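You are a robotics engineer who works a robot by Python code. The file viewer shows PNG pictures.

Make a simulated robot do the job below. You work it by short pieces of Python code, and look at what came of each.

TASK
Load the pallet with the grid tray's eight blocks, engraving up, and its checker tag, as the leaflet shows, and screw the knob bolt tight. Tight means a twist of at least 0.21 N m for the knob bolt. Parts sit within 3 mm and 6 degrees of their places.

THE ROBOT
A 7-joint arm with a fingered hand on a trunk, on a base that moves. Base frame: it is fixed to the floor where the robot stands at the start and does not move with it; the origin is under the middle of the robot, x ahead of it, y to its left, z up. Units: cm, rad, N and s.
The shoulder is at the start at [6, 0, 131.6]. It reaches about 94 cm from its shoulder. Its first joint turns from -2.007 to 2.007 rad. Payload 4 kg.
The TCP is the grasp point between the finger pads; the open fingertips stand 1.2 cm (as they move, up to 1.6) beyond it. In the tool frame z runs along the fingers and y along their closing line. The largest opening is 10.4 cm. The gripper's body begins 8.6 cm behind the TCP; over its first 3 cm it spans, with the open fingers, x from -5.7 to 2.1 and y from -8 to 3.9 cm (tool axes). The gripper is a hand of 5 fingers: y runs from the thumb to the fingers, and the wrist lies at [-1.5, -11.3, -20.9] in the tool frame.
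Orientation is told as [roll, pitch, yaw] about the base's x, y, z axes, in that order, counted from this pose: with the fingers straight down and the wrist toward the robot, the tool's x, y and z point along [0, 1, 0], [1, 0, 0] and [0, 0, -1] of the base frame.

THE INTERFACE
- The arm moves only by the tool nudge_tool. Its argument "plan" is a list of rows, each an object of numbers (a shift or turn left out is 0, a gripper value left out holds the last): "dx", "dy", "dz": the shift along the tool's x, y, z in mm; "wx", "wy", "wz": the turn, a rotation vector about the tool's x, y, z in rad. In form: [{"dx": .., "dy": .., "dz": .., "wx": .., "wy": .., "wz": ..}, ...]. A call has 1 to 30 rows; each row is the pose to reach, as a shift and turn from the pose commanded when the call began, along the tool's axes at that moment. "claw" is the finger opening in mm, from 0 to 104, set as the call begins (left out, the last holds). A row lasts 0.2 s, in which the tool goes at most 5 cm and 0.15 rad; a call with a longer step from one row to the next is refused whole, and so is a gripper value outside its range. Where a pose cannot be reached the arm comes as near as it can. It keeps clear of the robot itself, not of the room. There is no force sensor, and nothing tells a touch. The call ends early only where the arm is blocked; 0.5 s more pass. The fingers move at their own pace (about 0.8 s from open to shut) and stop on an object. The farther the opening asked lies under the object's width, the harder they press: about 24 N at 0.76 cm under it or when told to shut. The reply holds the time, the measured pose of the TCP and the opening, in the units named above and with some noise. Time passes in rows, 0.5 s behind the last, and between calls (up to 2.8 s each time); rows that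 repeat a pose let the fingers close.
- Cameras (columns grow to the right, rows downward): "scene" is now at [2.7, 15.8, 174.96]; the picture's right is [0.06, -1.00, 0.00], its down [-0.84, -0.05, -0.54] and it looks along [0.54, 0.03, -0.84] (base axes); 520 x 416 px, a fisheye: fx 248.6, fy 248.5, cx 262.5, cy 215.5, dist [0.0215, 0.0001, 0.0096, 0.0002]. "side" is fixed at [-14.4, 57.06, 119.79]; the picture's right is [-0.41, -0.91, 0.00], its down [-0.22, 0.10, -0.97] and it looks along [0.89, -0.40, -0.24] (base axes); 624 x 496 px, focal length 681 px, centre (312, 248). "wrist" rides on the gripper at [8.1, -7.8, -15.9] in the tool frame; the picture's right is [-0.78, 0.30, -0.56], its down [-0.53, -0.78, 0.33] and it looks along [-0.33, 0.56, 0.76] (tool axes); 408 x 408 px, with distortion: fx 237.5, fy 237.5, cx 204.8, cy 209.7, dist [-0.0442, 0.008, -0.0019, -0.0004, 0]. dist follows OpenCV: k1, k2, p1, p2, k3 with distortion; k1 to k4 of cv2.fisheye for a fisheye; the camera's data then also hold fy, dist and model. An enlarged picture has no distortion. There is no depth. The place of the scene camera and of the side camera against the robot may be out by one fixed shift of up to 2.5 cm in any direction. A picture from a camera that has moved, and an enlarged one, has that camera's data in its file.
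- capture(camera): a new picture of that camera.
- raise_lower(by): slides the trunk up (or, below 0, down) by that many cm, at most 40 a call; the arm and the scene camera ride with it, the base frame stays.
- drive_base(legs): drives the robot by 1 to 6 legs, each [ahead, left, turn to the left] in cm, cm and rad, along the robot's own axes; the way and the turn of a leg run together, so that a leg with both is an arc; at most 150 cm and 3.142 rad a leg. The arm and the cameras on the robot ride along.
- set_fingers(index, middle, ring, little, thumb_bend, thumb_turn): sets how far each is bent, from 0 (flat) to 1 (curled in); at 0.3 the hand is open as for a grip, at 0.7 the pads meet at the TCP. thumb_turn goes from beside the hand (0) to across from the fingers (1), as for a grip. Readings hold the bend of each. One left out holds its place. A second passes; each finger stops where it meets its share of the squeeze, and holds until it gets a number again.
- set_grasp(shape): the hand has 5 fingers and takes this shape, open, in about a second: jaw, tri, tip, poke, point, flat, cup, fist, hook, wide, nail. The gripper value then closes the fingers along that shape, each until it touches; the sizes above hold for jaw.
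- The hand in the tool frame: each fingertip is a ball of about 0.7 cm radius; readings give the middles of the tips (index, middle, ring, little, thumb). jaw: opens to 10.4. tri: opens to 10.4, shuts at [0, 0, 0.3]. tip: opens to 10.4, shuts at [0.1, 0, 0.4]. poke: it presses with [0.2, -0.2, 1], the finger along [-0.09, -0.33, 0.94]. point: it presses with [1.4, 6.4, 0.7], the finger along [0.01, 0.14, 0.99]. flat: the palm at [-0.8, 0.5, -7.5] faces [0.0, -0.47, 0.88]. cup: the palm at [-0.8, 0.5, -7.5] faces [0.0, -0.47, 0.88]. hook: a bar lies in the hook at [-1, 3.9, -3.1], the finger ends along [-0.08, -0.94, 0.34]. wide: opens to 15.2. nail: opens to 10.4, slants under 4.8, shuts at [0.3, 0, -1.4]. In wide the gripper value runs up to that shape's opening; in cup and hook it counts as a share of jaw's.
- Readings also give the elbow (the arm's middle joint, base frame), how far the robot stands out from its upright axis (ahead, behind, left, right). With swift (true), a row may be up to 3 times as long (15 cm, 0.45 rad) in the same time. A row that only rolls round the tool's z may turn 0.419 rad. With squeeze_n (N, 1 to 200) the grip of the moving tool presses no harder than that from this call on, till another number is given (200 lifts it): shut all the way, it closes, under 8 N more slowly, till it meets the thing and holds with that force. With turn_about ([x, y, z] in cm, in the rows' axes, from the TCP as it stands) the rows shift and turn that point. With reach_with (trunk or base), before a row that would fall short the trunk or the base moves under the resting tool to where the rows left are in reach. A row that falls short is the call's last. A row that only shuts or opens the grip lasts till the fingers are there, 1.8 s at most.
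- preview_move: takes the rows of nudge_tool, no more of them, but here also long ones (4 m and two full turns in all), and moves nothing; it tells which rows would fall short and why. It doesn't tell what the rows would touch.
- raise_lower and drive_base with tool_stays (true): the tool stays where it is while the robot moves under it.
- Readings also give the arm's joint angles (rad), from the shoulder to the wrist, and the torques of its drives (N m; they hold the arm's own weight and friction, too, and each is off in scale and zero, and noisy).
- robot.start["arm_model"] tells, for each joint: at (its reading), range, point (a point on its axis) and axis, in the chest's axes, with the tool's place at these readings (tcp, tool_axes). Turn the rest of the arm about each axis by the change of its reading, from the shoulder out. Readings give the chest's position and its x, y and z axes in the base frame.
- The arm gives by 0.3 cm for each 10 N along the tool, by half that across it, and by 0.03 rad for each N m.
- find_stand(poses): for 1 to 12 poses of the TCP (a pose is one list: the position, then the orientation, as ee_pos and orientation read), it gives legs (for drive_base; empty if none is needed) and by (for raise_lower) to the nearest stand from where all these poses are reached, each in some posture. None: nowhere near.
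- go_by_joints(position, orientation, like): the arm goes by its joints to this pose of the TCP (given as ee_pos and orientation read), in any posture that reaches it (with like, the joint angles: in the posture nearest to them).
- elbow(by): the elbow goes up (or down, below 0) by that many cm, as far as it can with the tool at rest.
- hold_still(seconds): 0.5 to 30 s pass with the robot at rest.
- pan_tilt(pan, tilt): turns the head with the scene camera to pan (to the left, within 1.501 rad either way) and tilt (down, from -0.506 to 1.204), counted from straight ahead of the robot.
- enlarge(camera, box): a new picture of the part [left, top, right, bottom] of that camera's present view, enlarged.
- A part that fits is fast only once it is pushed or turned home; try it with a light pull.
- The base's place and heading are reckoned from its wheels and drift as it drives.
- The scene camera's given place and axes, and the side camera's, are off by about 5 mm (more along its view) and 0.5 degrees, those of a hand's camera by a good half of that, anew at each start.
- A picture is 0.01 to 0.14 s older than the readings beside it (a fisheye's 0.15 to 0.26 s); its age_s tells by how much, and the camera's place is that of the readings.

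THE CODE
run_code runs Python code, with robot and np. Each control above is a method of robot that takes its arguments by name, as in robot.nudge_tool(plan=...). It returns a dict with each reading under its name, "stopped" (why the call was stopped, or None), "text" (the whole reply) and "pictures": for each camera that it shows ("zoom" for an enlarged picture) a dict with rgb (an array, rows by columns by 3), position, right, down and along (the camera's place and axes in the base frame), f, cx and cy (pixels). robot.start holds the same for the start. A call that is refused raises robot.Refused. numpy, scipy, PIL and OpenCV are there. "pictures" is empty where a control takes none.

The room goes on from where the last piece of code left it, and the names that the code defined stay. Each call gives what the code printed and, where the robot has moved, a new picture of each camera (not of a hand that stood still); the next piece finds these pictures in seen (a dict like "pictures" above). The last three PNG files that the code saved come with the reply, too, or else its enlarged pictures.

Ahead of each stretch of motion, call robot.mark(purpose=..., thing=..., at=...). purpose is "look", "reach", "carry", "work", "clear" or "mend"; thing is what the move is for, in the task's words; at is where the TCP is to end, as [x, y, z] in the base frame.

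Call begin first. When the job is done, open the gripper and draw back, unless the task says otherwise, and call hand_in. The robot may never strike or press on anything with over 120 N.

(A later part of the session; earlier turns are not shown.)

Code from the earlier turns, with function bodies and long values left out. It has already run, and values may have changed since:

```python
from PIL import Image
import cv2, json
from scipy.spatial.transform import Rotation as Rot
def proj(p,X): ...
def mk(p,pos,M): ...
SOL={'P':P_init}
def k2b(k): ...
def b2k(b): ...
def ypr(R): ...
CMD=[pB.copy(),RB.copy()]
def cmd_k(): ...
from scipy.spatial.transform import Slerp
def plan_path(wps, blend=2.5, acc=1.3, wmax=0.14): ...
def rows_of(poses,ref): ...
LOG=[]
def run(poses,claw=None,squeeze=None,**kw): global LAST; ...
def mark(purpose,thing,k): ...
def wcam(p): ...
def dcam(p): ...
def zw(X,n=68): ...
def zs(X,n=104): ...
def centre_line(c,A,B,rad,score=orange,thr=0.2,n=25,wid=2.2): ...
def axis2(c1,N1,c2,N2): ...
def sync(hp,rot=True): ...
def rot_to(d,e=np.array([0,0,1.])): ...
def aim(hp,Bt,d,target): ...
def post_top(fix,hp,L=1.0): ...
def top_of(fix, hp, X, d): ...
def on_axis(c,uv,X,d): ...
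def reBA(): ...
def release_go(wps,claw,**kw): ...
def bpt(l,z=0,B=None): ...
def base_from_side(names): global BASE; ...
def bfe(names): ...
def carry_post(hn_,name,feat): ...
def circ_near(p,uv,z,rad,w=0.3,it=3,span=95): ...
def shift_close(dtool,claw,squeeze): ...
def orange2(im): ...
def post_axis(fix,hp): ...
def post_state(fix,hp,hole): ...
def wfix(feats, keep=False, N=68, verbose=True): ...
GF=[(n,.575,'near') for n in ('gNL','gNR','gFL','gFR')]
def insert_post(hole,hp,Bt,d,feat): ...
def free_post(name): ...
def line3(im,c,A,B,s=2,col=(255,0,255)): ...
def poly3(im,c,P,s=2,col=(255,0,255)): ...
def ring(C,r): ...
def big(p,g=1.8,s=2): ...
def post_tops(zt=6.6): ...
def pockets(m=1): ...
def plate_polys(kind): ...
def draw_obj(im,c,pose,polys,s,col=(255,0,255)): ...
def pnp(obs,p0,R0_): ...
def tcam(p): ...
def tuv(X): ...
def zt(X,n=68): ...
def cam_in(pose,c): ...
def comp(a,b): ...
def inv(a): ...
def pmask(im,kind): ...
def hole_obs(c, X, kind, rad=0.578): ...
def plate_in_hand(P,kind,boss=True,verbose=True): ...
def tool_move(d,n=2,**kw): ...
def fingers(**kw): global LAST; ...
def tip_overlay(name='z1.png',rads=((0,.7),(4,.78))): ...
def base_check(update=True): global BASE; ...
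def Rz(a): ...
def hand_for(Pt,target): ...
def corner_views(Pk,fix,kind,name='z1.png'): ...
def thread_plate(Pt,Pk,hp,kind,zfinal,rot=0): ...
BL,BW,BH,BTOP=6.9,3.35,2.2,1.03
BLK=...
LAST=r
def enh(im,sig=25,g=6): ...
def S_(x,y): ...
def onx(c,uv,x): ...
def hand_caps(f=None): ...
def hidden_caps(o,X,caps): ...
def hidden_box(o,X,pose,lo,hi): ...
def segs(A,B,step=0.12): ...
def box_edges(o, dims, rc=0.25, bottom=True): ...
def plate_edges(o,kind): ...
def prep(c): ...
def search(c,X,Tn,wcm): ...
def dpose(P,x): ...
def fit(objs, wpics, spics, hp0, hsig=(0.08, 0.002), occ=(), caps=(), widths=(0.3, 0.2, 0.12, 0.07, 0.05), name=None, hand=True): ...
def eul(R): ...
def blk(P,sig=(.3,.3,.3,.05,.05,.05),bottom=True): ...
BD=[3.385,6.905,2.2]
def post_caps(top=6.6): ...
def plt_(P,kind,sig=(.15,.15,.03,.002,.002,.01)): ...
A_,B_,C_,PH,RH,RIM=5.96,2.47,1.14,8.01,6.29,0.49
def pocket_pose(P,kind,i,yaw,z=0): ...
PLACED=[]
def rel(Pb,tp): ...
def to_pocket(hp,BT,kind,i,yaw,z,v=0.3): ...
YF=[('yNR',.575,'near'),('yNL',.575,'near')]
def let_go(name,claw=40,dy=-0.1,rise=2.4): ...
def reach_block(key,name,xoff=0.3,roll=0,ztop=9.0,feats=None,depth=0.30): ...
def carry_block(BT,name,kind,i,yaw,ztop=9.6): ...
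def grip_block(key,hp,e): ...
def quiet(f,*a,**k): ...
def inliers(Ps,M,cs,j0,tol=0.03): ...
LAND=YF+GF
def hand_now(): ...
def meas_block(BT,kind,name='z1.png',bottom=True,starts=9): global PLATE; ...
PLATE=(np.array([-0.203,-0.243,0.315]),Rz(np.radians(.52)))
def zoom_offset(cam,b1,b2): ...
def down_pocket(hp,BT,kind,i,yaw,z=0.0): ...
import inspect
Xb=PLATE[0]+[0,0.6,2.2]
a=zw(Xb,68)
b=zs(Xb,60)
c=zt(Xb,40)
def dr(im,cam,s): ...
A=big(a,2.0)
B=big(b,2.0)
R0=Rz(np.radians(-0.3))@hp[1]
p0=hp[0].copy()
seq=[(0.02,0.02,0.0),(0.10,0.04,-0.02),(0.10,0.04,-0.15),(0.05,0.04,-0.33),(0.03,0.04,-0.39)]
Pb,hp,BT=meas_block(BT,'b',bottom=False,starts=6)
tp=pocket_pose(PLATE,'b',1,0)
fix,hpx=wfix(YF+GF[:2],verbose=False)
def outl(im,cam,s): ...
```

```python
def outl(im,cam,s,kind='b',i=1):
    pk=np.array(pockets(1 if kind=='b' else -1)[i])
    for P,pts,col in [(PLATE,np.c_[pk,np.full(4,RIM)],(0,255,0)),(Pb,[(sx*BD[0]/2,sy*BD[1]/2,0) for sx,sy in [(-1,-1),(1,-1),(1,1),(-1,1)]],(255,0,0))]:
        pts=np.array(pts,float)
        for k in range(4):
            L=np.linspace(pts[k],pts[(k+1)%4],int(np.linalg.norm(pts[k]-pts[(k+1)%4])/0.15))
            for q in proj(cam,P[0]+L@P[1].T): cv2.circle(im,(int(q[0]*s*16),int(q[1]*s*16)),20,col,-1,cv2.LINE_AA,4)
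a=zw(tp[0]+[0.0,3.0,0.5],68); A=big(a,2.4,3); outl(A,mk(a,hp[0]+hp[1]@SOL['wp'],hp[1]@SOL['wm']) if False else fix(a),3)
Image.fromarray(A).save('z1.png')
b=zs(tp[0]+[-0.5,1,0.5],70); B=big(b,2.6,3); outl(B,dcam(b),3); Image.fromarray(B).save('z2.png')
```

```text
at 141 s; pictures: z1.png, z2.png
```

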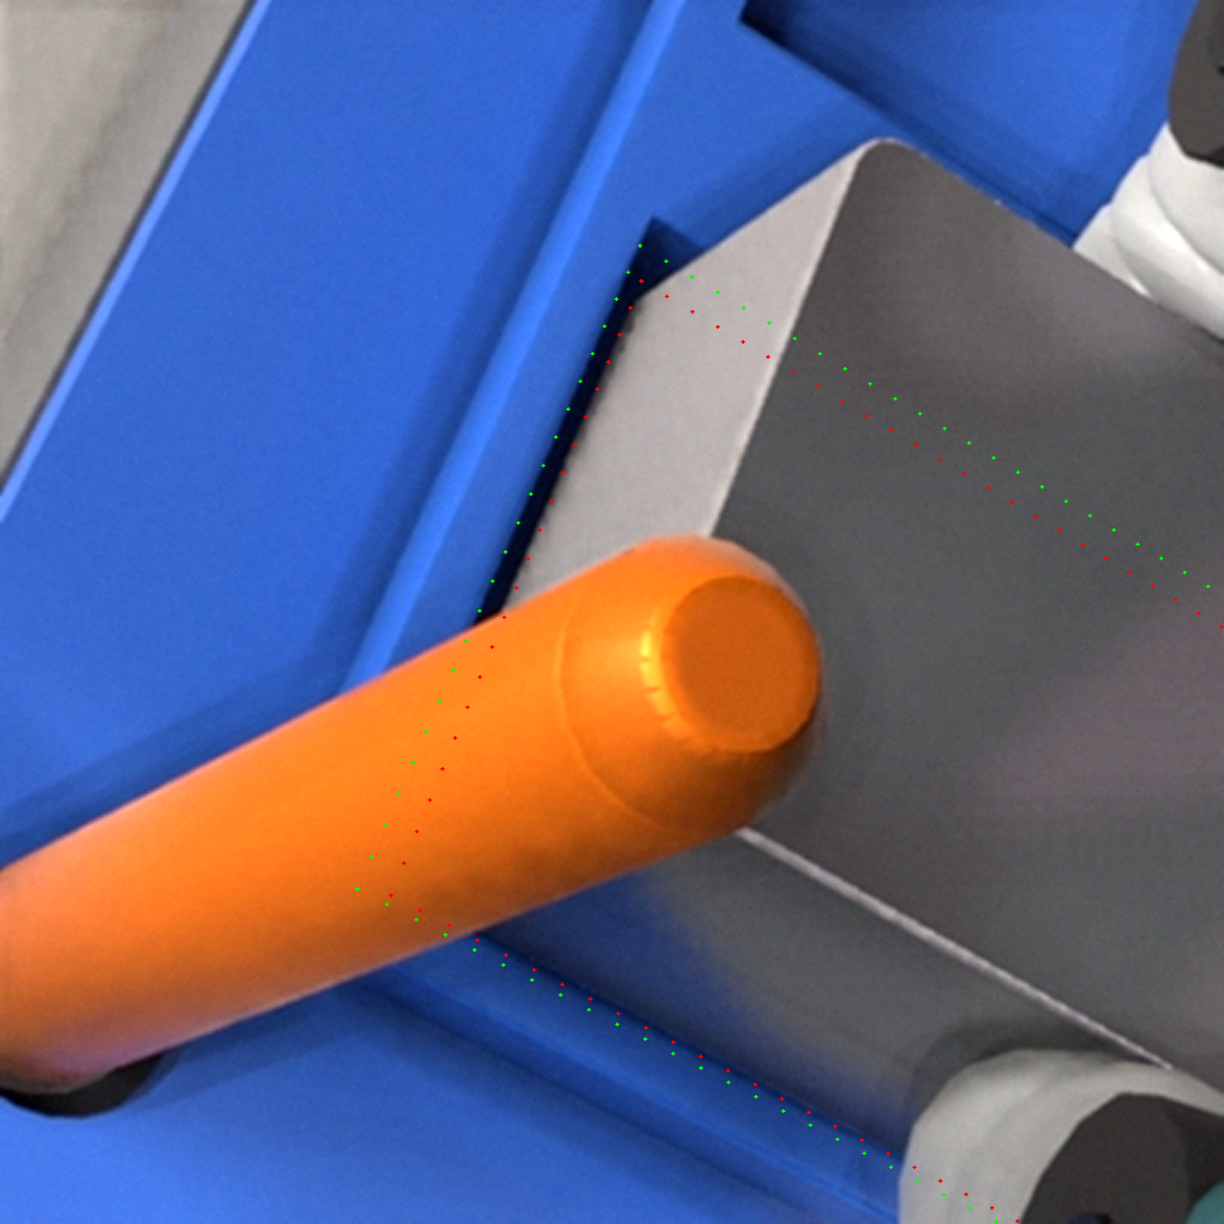

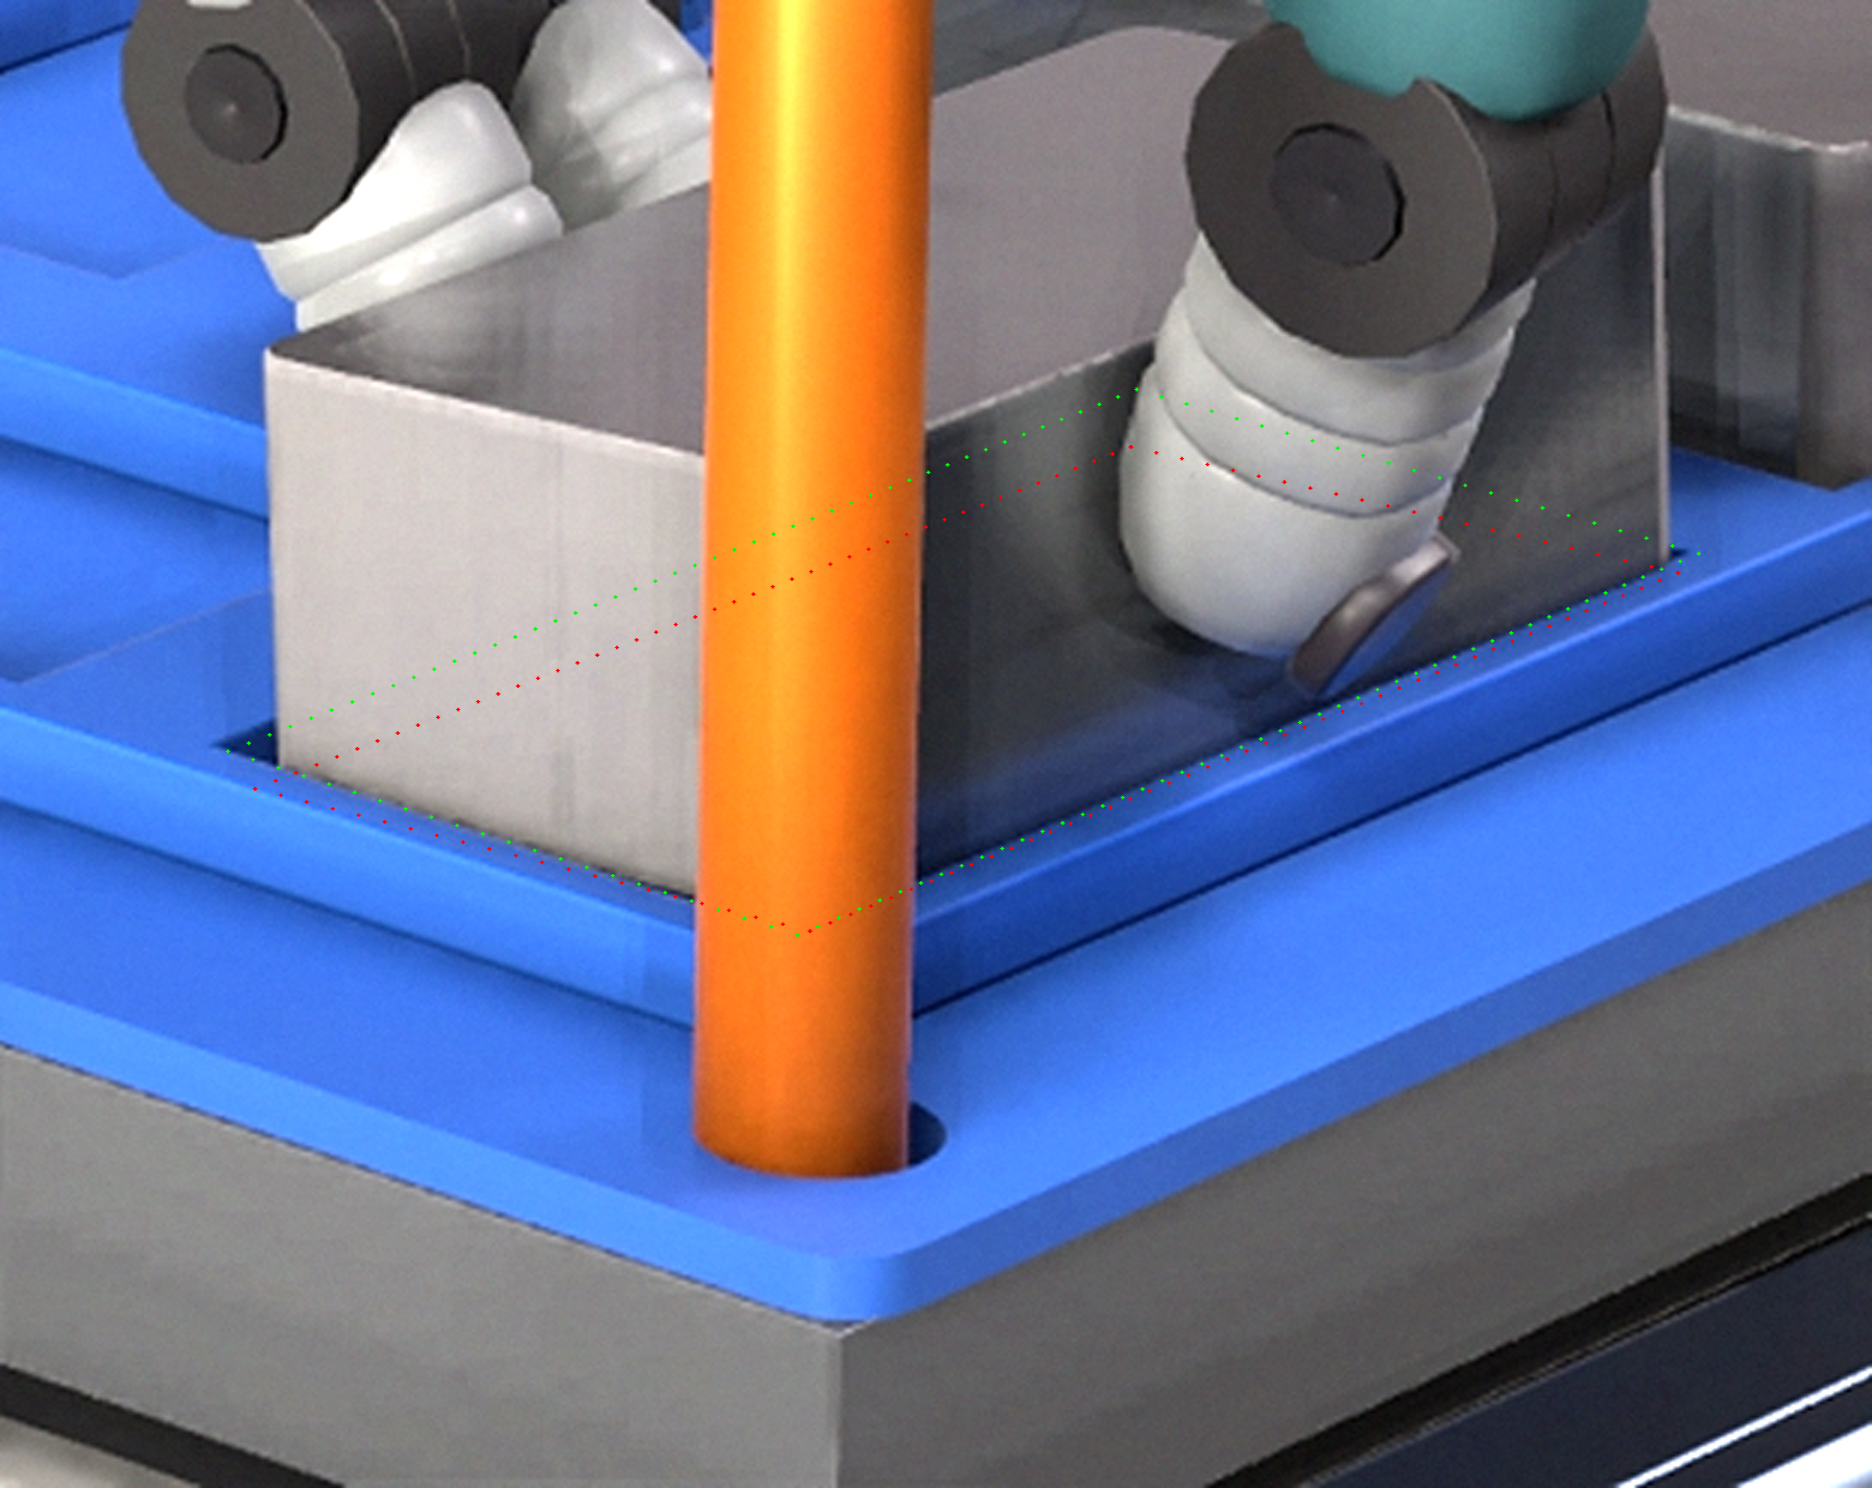

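```python
def rect(cam,P,z,x0,x1,y0,y1,ppc=90,g=2.4):
    # picture of the plane z of frame P: up = +x, left = +y
    xs=np.arange(x1,x0,-1/ppc); ys=np.arange(y1,y0,-1/ppc); X,Y=np.meshgrid(xs,ys,indexing='ij')
    L=np.c_[X.ravel(),Y.ravel(),np.full(X.size,z)]; uv=proj(cam,P[0]+L@P[1].T).reshape(X.shape+(2,)).astype(np.float32)
    return cv2.remap(np.clip(cam['rgb'].astype(np.float32)*g,0,255).astype(np.uint8),uv[...,0]-0.5,uv[...,1]-0.5,cv2.INTER_CUBIC)
def gridl(im,x0,x1,y0,y1,ppc,xl,yl):
    for x in xl:
        for c in range(0,im.shape[1],12): cv2.circle(im,(c,int(round((x1-x)*ppc))),1,(0,255,0),-1)
    for y in yl:
        for r_ in range(0,im.shape[0],12): cv2.circle(im,(int(round((y1-y)*ppc)),r_),1,(0,255,0),-1)
    return im
a=zw(PLATE[0]+[0,3.5,0.5],150); ca=mk(a,hp[0]+hp[1]@SOL['wp'],hp[1]@SOL['wm']) if False else fix(a)
b=zs(PLATE[0]+[0,2,0.5],150); cb=dcam(b)
ims=[]
for c in (ca,cb):
    im=rect(c,PLATE,RIM,-7,7,-1.5,7,100); gridl(im,-7,7,-1.5,7,100,[-6.29,-5.96,-2.47,-1.14,2.47,5.96,6.29],[6.29,5.96,2.47,1.14]); ims.append(im)
Image.fromarray(np.hstack(ims)).save('z1.png')
```

```text
at 141 s; pictures: z1.png
```

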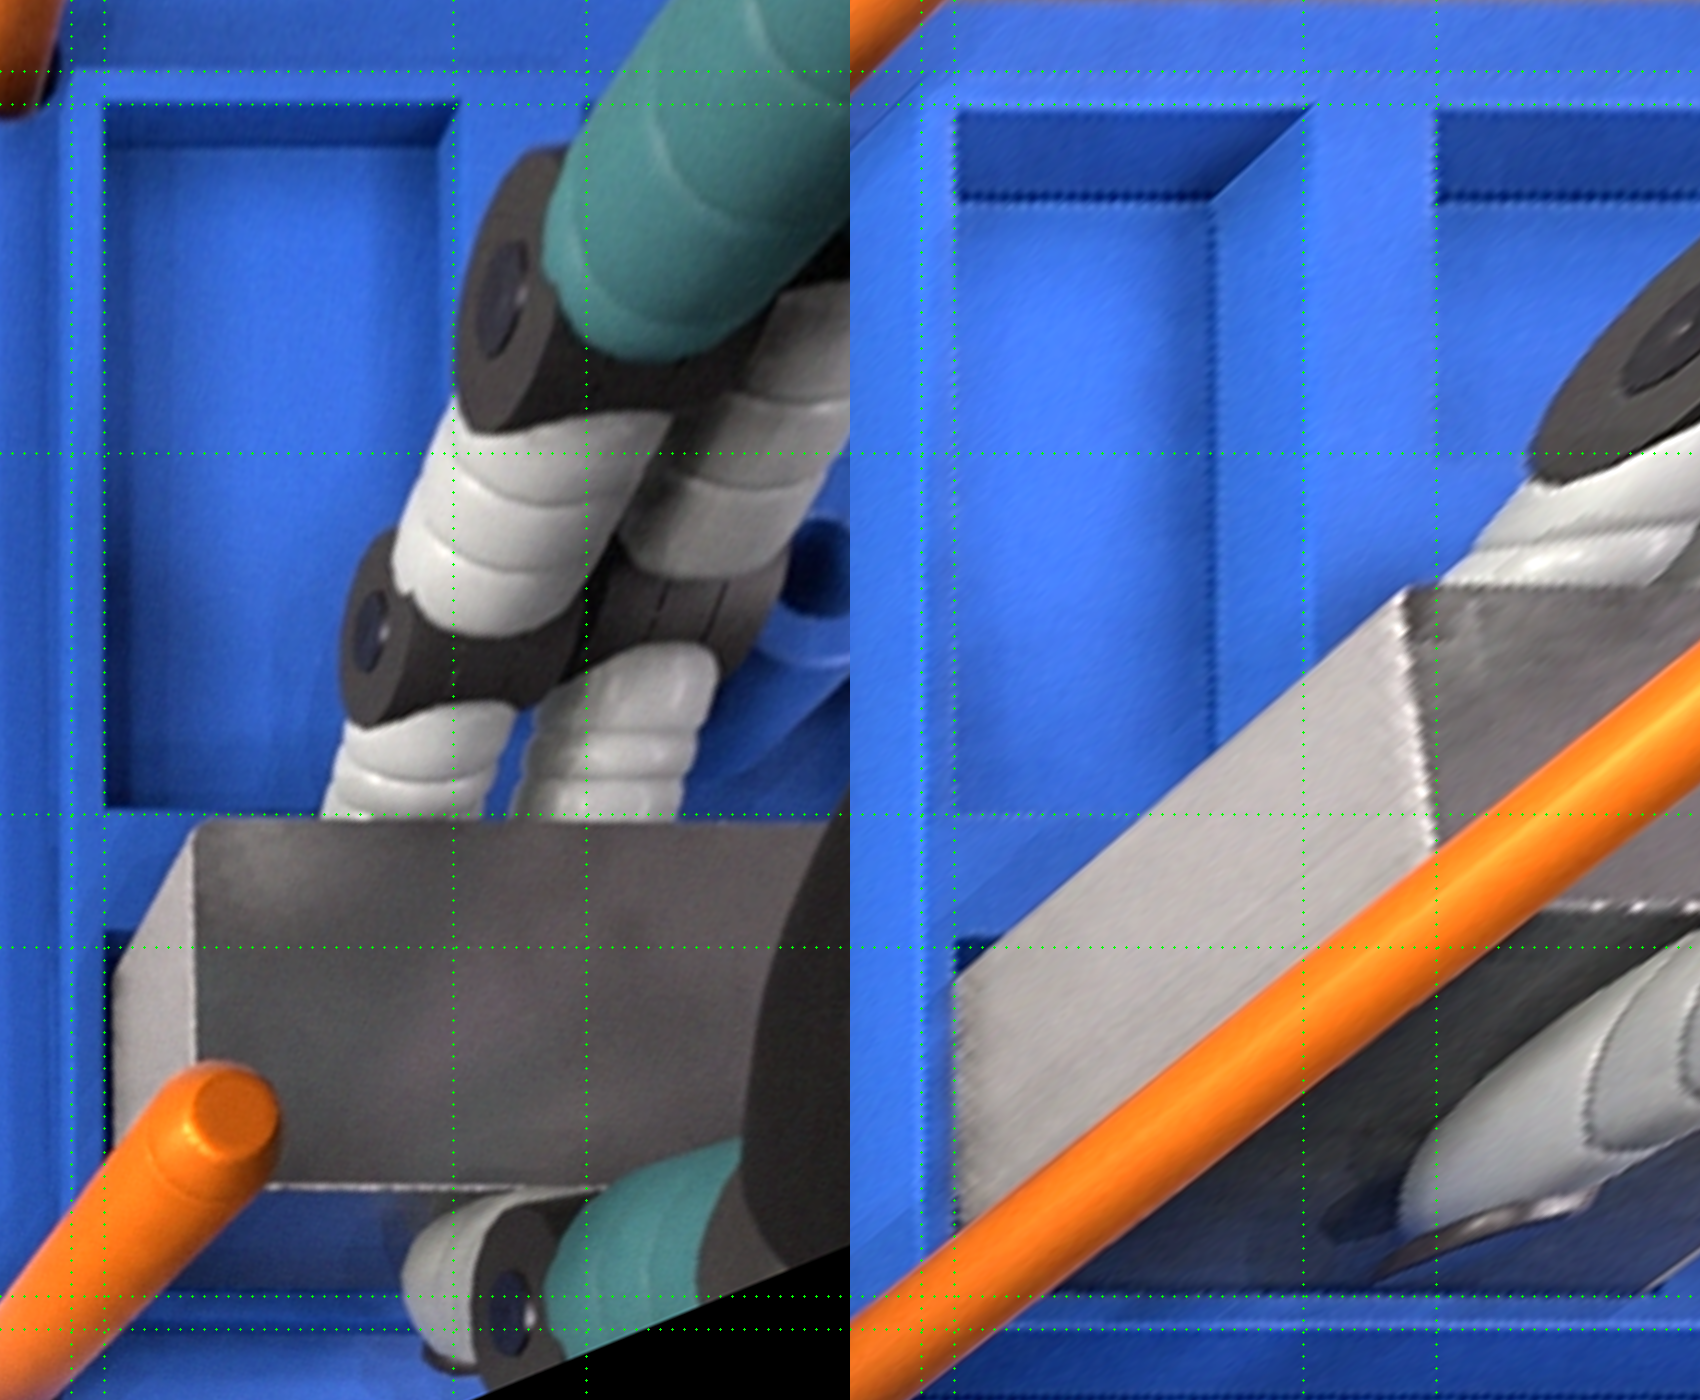

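```python
A_,B_,C_=5.94,2.38,1.13
mark('mend','second block',hp[0]+[0.1,0.05,0.3])
sync(hp); tp=pocket_pose(PLATE,'b',1,0,RIM+0.15); tp=(tp[0]+[0.03,0,0],tp[1])
p,R=hand_for(BT,tp); print(p,ypr(R))
r=run([(k2b(hp[0]+[0,0,0.2]),SOL['Rk']@hp[1]),(k2b(0.5*(hp[0]+p)+[0,0,0.17]),SOL['Rk']@Slerp([0,1],Rot.from_matrix([hp[1],R]))(0.5).as_matrix()),(k2b(p),SOL['Rk']@R)])
Pb,hp,BT=meas_block(BT,'b',bottom=True,starts=6)
q=rel(Pb,pocket_pose(PLATE,'b',1,0))
```

```text
[-4.433  2.593  2.815] [-0.643 -2.712 -0.706]
t 142.3 tcp [-4.349  2.535  2.504] ypr [-0.61 -2.55 -0.41] err [ 0.08 -0.06 -0.31] w 2.64 stop None q [-1.01  1.34 -0.89  2.19 -0.42 -0.82  1.33]
landmarks 3 scores [192, 192, 192, 191, 191, 189]
c0 o0 n97 0.014; c0 o1 n68 0.007; c1 o0 n96 0.027; c1 o1 n231 0.016; c2 o0 n147 0.008; c2 o1 n293 0.006; c3 o0 n149 0.009; c3 o1 n412 0.010
plate [-0.2   -0.236  0.309] 0.72 hand-cmd [-0.03 -0.07 -0.21] block in hand [-0.42  -0.053  1.841] turned [ 0.07  0.05 -0.05]
  block vs pocket: across -0.044 along -0.036 height 0.457, angles [0.33 0.08 0.31]
at 142 s; pictures: scene, wrist, side, z1.png
```

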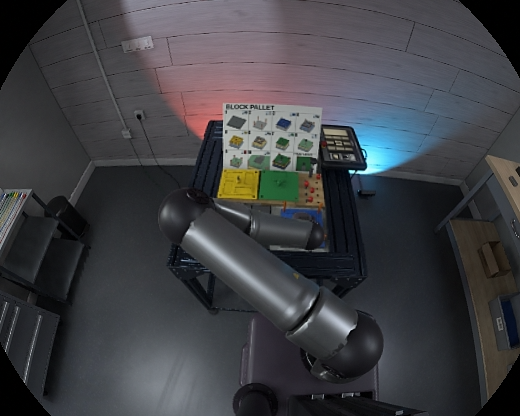

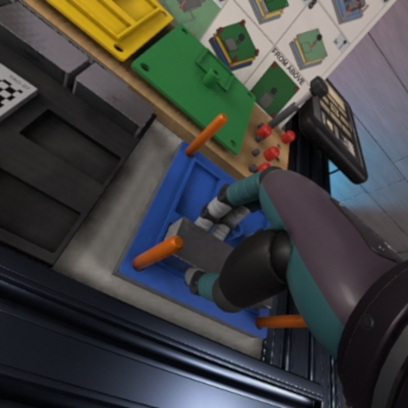

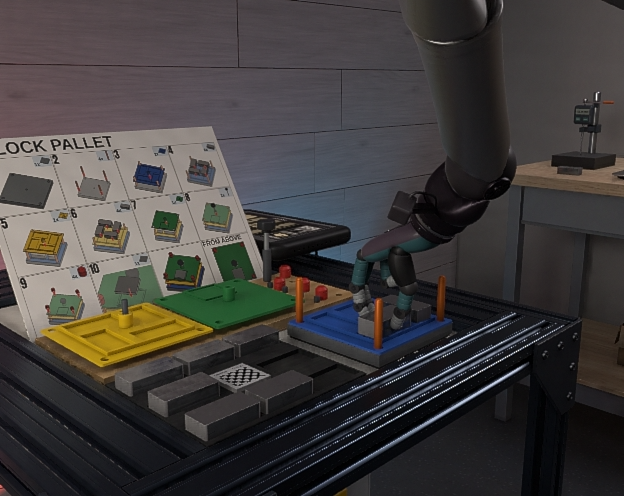

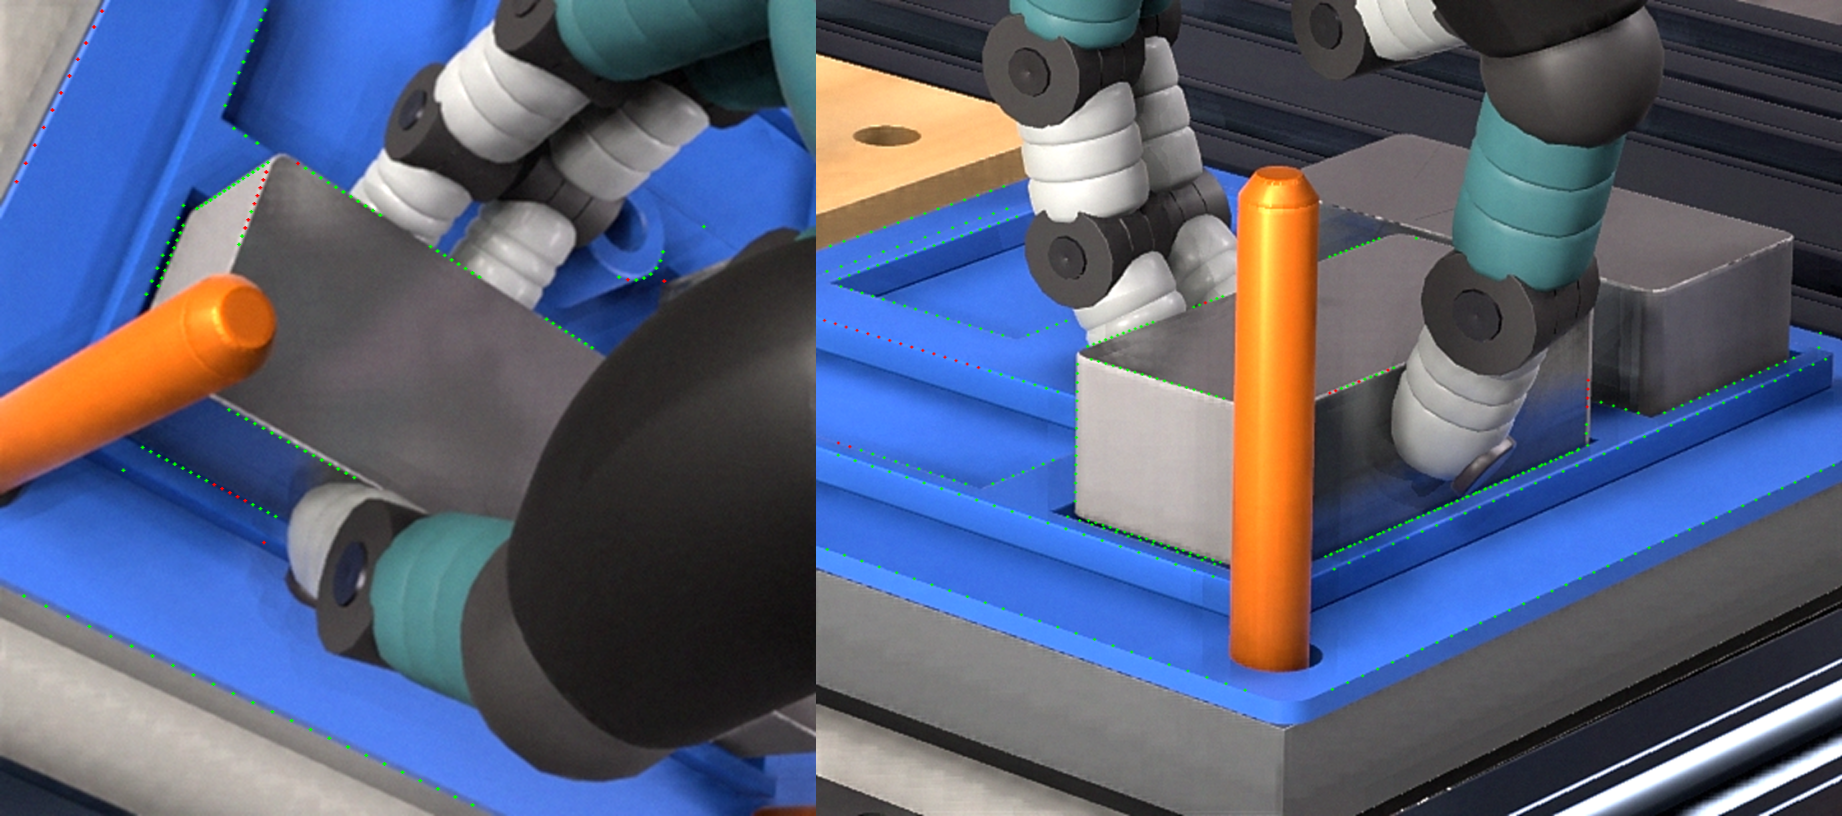

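```python
CMD[0]=CMD[0]-SOL['Rk']@[0,0,0.32]
pc,Rc=cmd_k(); Rn=Rz(np.radians(-0.15))@Rc
r=run([(k2b(pc+[0,0,0.3]),SOL['Rk']@Rc),(k2b(pc+[0.07,0.0,0.33]),SOL['Rk']@Rn)])
Pb,hp,BT=meas_block(BT,'b',bottom=True,starts=6)
q=rel(Pb,pocket_pose(PLATE,'b',1,0))
```

```text
t 143.0 tcp [-4.335  2.657  2.624] ypr [-0.67 -2.84 -0.3 ] err [ 0.03  0.06 -0.2 ] w 2.68 stop None q [-1.02  1.35 -0.9   2.19 -0.42 -0.82  1.34]
landmarks 3 scores [183, 179, 178, 177, 176, 176]
c0 o0 n98 0.009; c0 o1 n80 0.008; c1 o0 n90 0.016; c1 o1 n245 0.017; c2 o0 n131 0.015; c2 o1 n290 0.006; c3 o0 n137 0.011; c3 o1 n401 0.010
plate [-0.206 -0.232  0.313] 0.73 hand-cmd [-0.05 -0.05 -0.13] block in hand [-0.429  0.011  1.932] turned [-1.48  0.46  0.07]
  block vs pocket: across 0.086 along -0.025 height 0.457, angles [ 0.66 -1.59  0.4 ]
at 143 s; pictures: scene, wrist, side, z1.png
```

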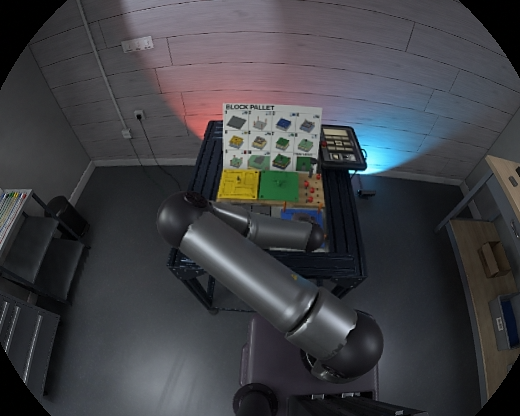

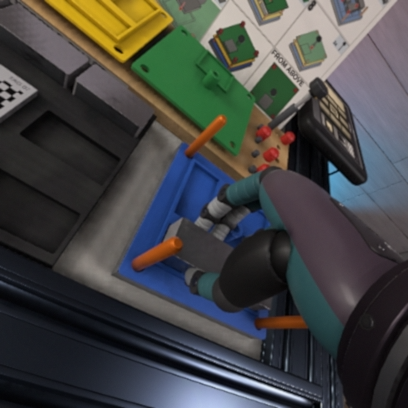

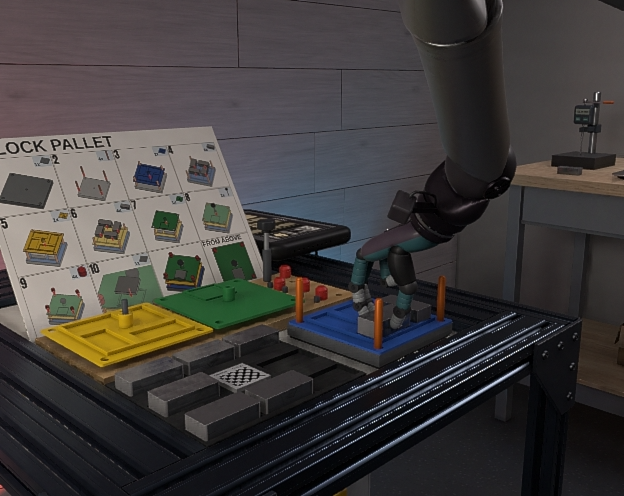

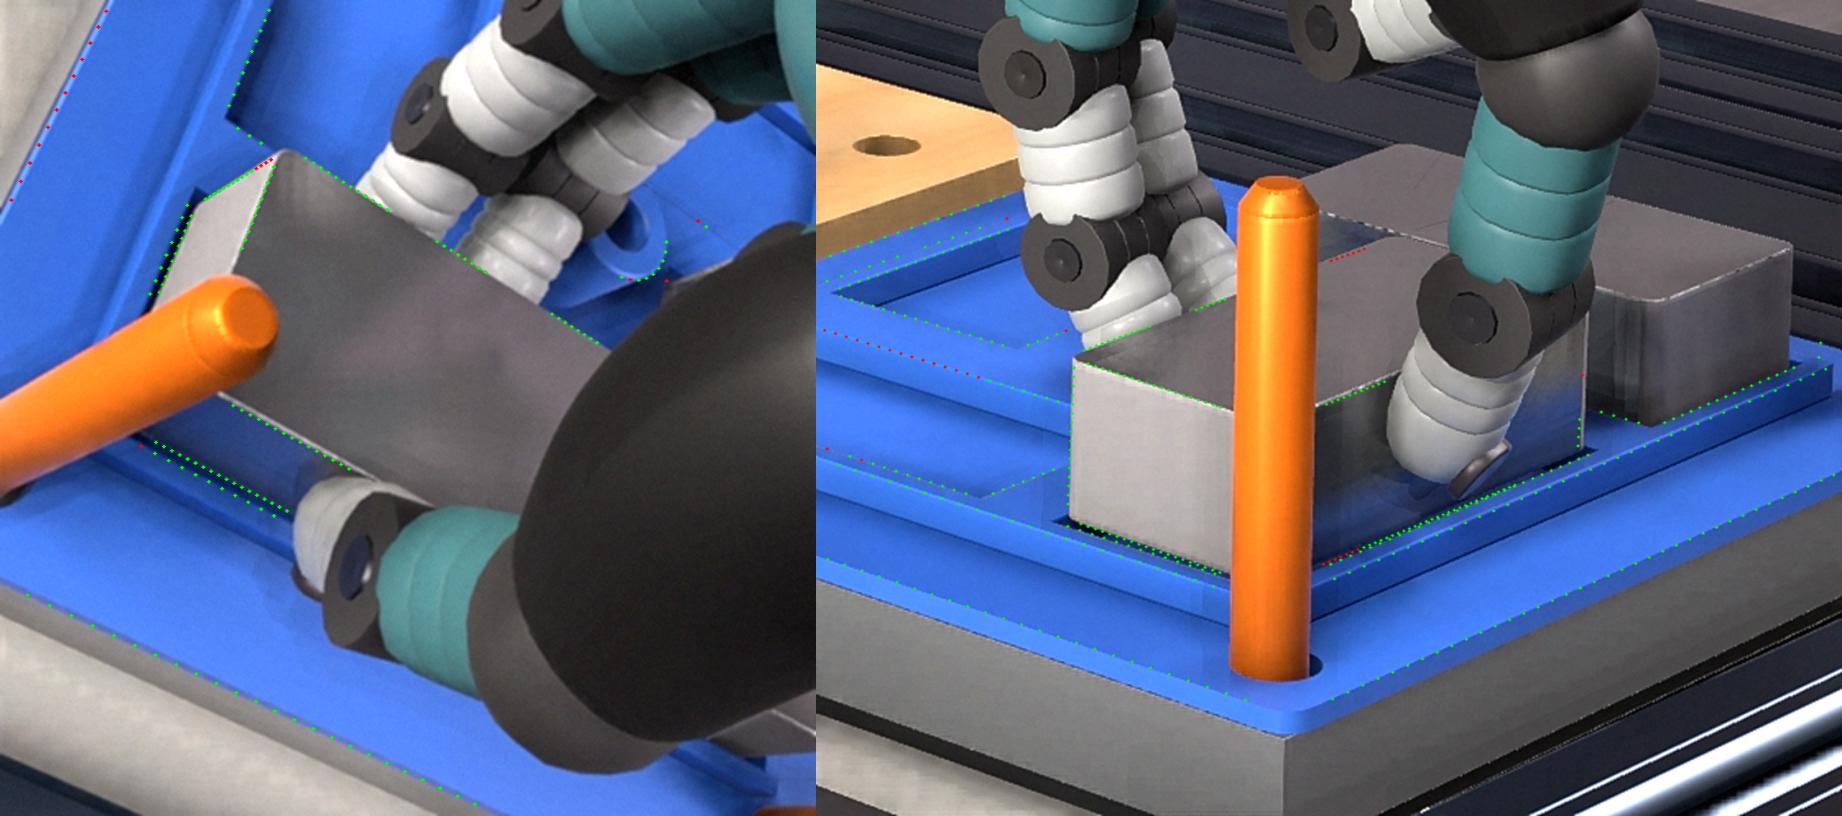

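```python
mark('carry','second block',hp[0]-[0,0,0.46])
pc,Rc=cmd_k(); Rn=Rot.from_rotvec(np.radians([-0.4,1.3,-0.1])).as_matrix()@Rc
r=run([(k2b(pc+[0.0,0.02,-z]),SOL['Rk']@Rn) for z in (0.06,0.2,0.4,0.56)])
Pb,hp,BT=meas_block(BT,'b',bottom=False,starts=6)
q=rel(Pb,pocket_pose(PLATE,'b',1,0))
```

```text
t 144.1 tcp [-4.34   2.617  2.194] ypr [-1.18 -1.29 -0.87] err [ 0.02  0.   -0.07] w 2.68 stop None q [-1.01  1.34 -0.88  2.17 -0.45 -0.78  1.35]
landmarks 3 scores [123, 123, 123, 123, 122, 122]
c0 o0 n68 0.007; c0 o1 n72 0.008; c1 o0 n68 0.027; c1 o1 n260 0.016; c2 o0 n74 0.007; c2 o1 n276 0.006; c3 o0 n73 0.009; c3 o1 n398 0.010
plate [-0.202 -0.221  0.313] 0.68 hand-cmd [ 0.04 -0.02 -0.1 ] block in hand [-0.414  0.016  1.917] turned [ 0.04  0.43 -0.13]
  block vs pocket: across 0.125 along 0.002 height -0.059, angles [ 0.66 -0.16  0.11]
at 144 s; pictures: scene, wrist, side, z1.png
```

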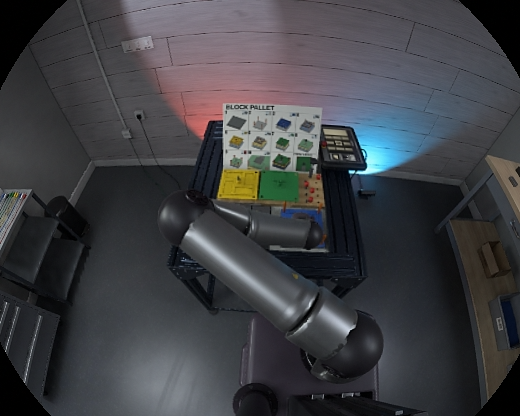

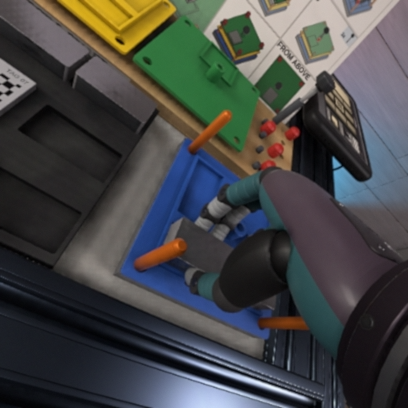

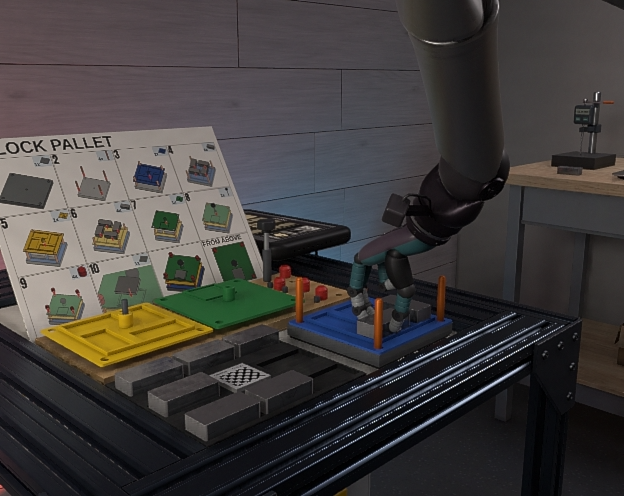

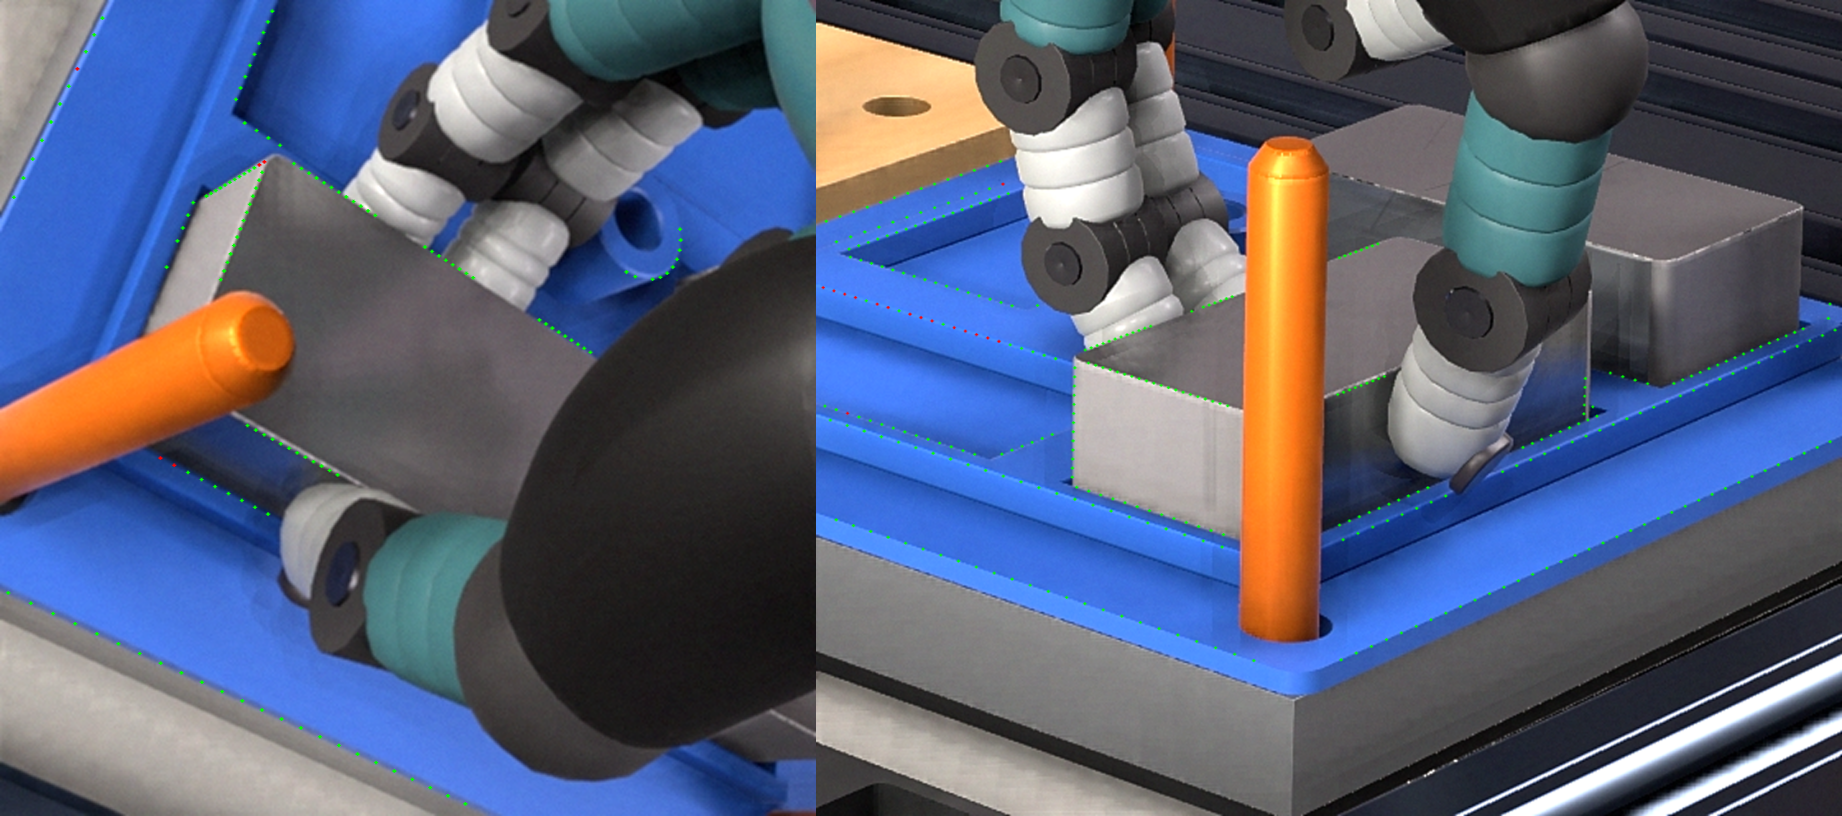

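```python
PLACED.append(pocket_pose(PLATE,'b',1,0)); print(len(PLACED))
print(BLK, BTOP)
print(LAND)
g=np.array([*BLK['nm'],0.73])+[0.08,0.3,0]
for yaw in (-90,):
    tp=pocket_pose(PLATE,'b',0,yaw); p,R=hand_for(BT,tp); print(p,ypr(R))
    wps=[(cmd_k()[0]+[0,0,7],None,3),(g+[0,0,8],0,4),(g,0,4),(g+[0,0,9],0,4),(p+[0,0,7.5],R,4),(p,R,4)]
    ps=plan_path(wps,blend=0,acc=5); print(len(ps)); 
    sel=ps[::max(1,len(ps)//26+1)]+[ps[-1]]
    print(robot.preview_move(plan=rows_of(sel,CMD))['text'])
print(LAST['text'])
```

```text
2
{'nr': (-7.08, 15.62), 'nm': (-7.13, 23.02), 'nl': (-7.1, 30.52), 'mr': (-0.47, 15.58), 'ml': (-0.35, 30.37), 'fr': (6.27, 15.62), 'fm': (6.2, 23.05), 'fl': (6.12, 30.5)} 1.03
[('yNR', 0.575, 'near'), ('yNL', 0.575, 'near'), ('gNL', 0.575, 'near'), ('gNR', 0.575, 'near'), ('gFL', 0.575, 'near'), ('gFR', 0.575, 'near')]
[2.629 4.016 2.219] [ -1.609  -1.295 -90.786]
26
every row is in reach
fingertips at the last pose, as now bent (base frame): [[65.8, 16.6, 88.4], [64.1, 16.0, 88.5], [61.9, 18.0, 95.4], [60.7, 17.7, 96.0], [63.4, 20.3, 88.6]]
time: 144.1
ee_pos: [58.27, 14.49, 88.81]
orientation: [-0.021, -0.023, 0.345]
width: 2.68
shape: tri
bend: [0.59, 0.59, 1.0, 1.0, 0.58, 1.0]
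fingertips: [[0.91, 2.13, 0.36], [-0.94, 2.06, 0.35], [-2.5, -0.39, -6.5], [-3.77, -0.53, -7.09], [-0.13, -2.18, 0.22]]
joint angles: [-1.007, 1.342, -0.885, 2.168, -0.449, -0.784, 1.353]
joint torques: [0.14, -14.29, -6.79, 1.15, 0.7, -0.27, 0.04]
elbow: [28.65, 28.45, 131.82]
joints allow a turn about the tool's z of: [3.665, -3.142]
trunk travel left (down, up): [-81.6, 17.4]
robot x, y, heading: [15.94, -6.82, 0.352]
stands out: [52.9, 27.6, 37.4, 27.6]
chest position: [16.12, -6.62, 123.99]
chest axes: [[0.937, 0.3493, -0.0013], [-0.3493, 0.937, -0.0016], [0.0007, 0.002, 1.0]]
head pan, tilt: [0.058, 0.995]
at 144 s; pictures: scene, wrist, side
```

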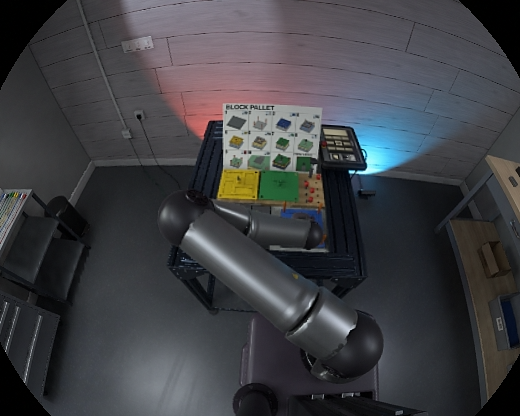

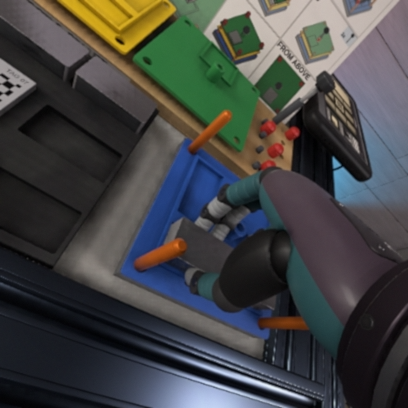

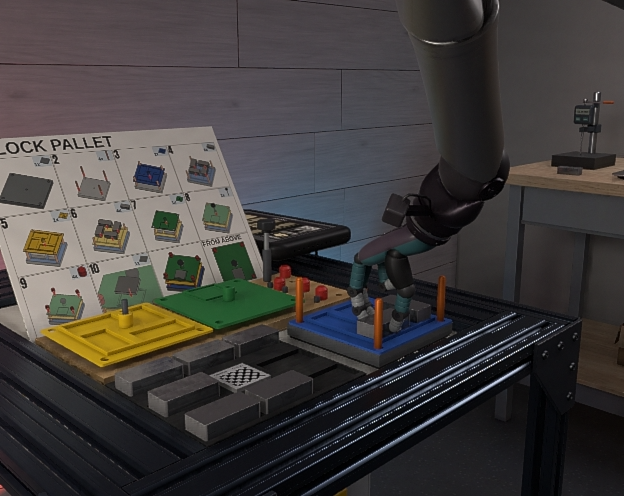

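```python
I3=(np.zeros(3),np.eye(3))
a=zw([9,16,0],150); ca=wcam(a); b=zs([9,22,0],220); cb=dcam(b)
ims=[]
for c in (ca,cb):
    im=rect(c,I3,-0.35,3,15,10,36,40); gridl(im,3,15,10,36,40,[8,9,10,11,12],[15,20,25,30]); ims.append(im)
Image.fromarray(np.vstack(ims)).save('z1.png')
Image.fromarray(np.hstack([big(a,2.2),cv2.resize(big(b,2.2),(1026,816))])).save('z2.png')
```

```text
at 144 s; pictures: z1.png, z2.png
```

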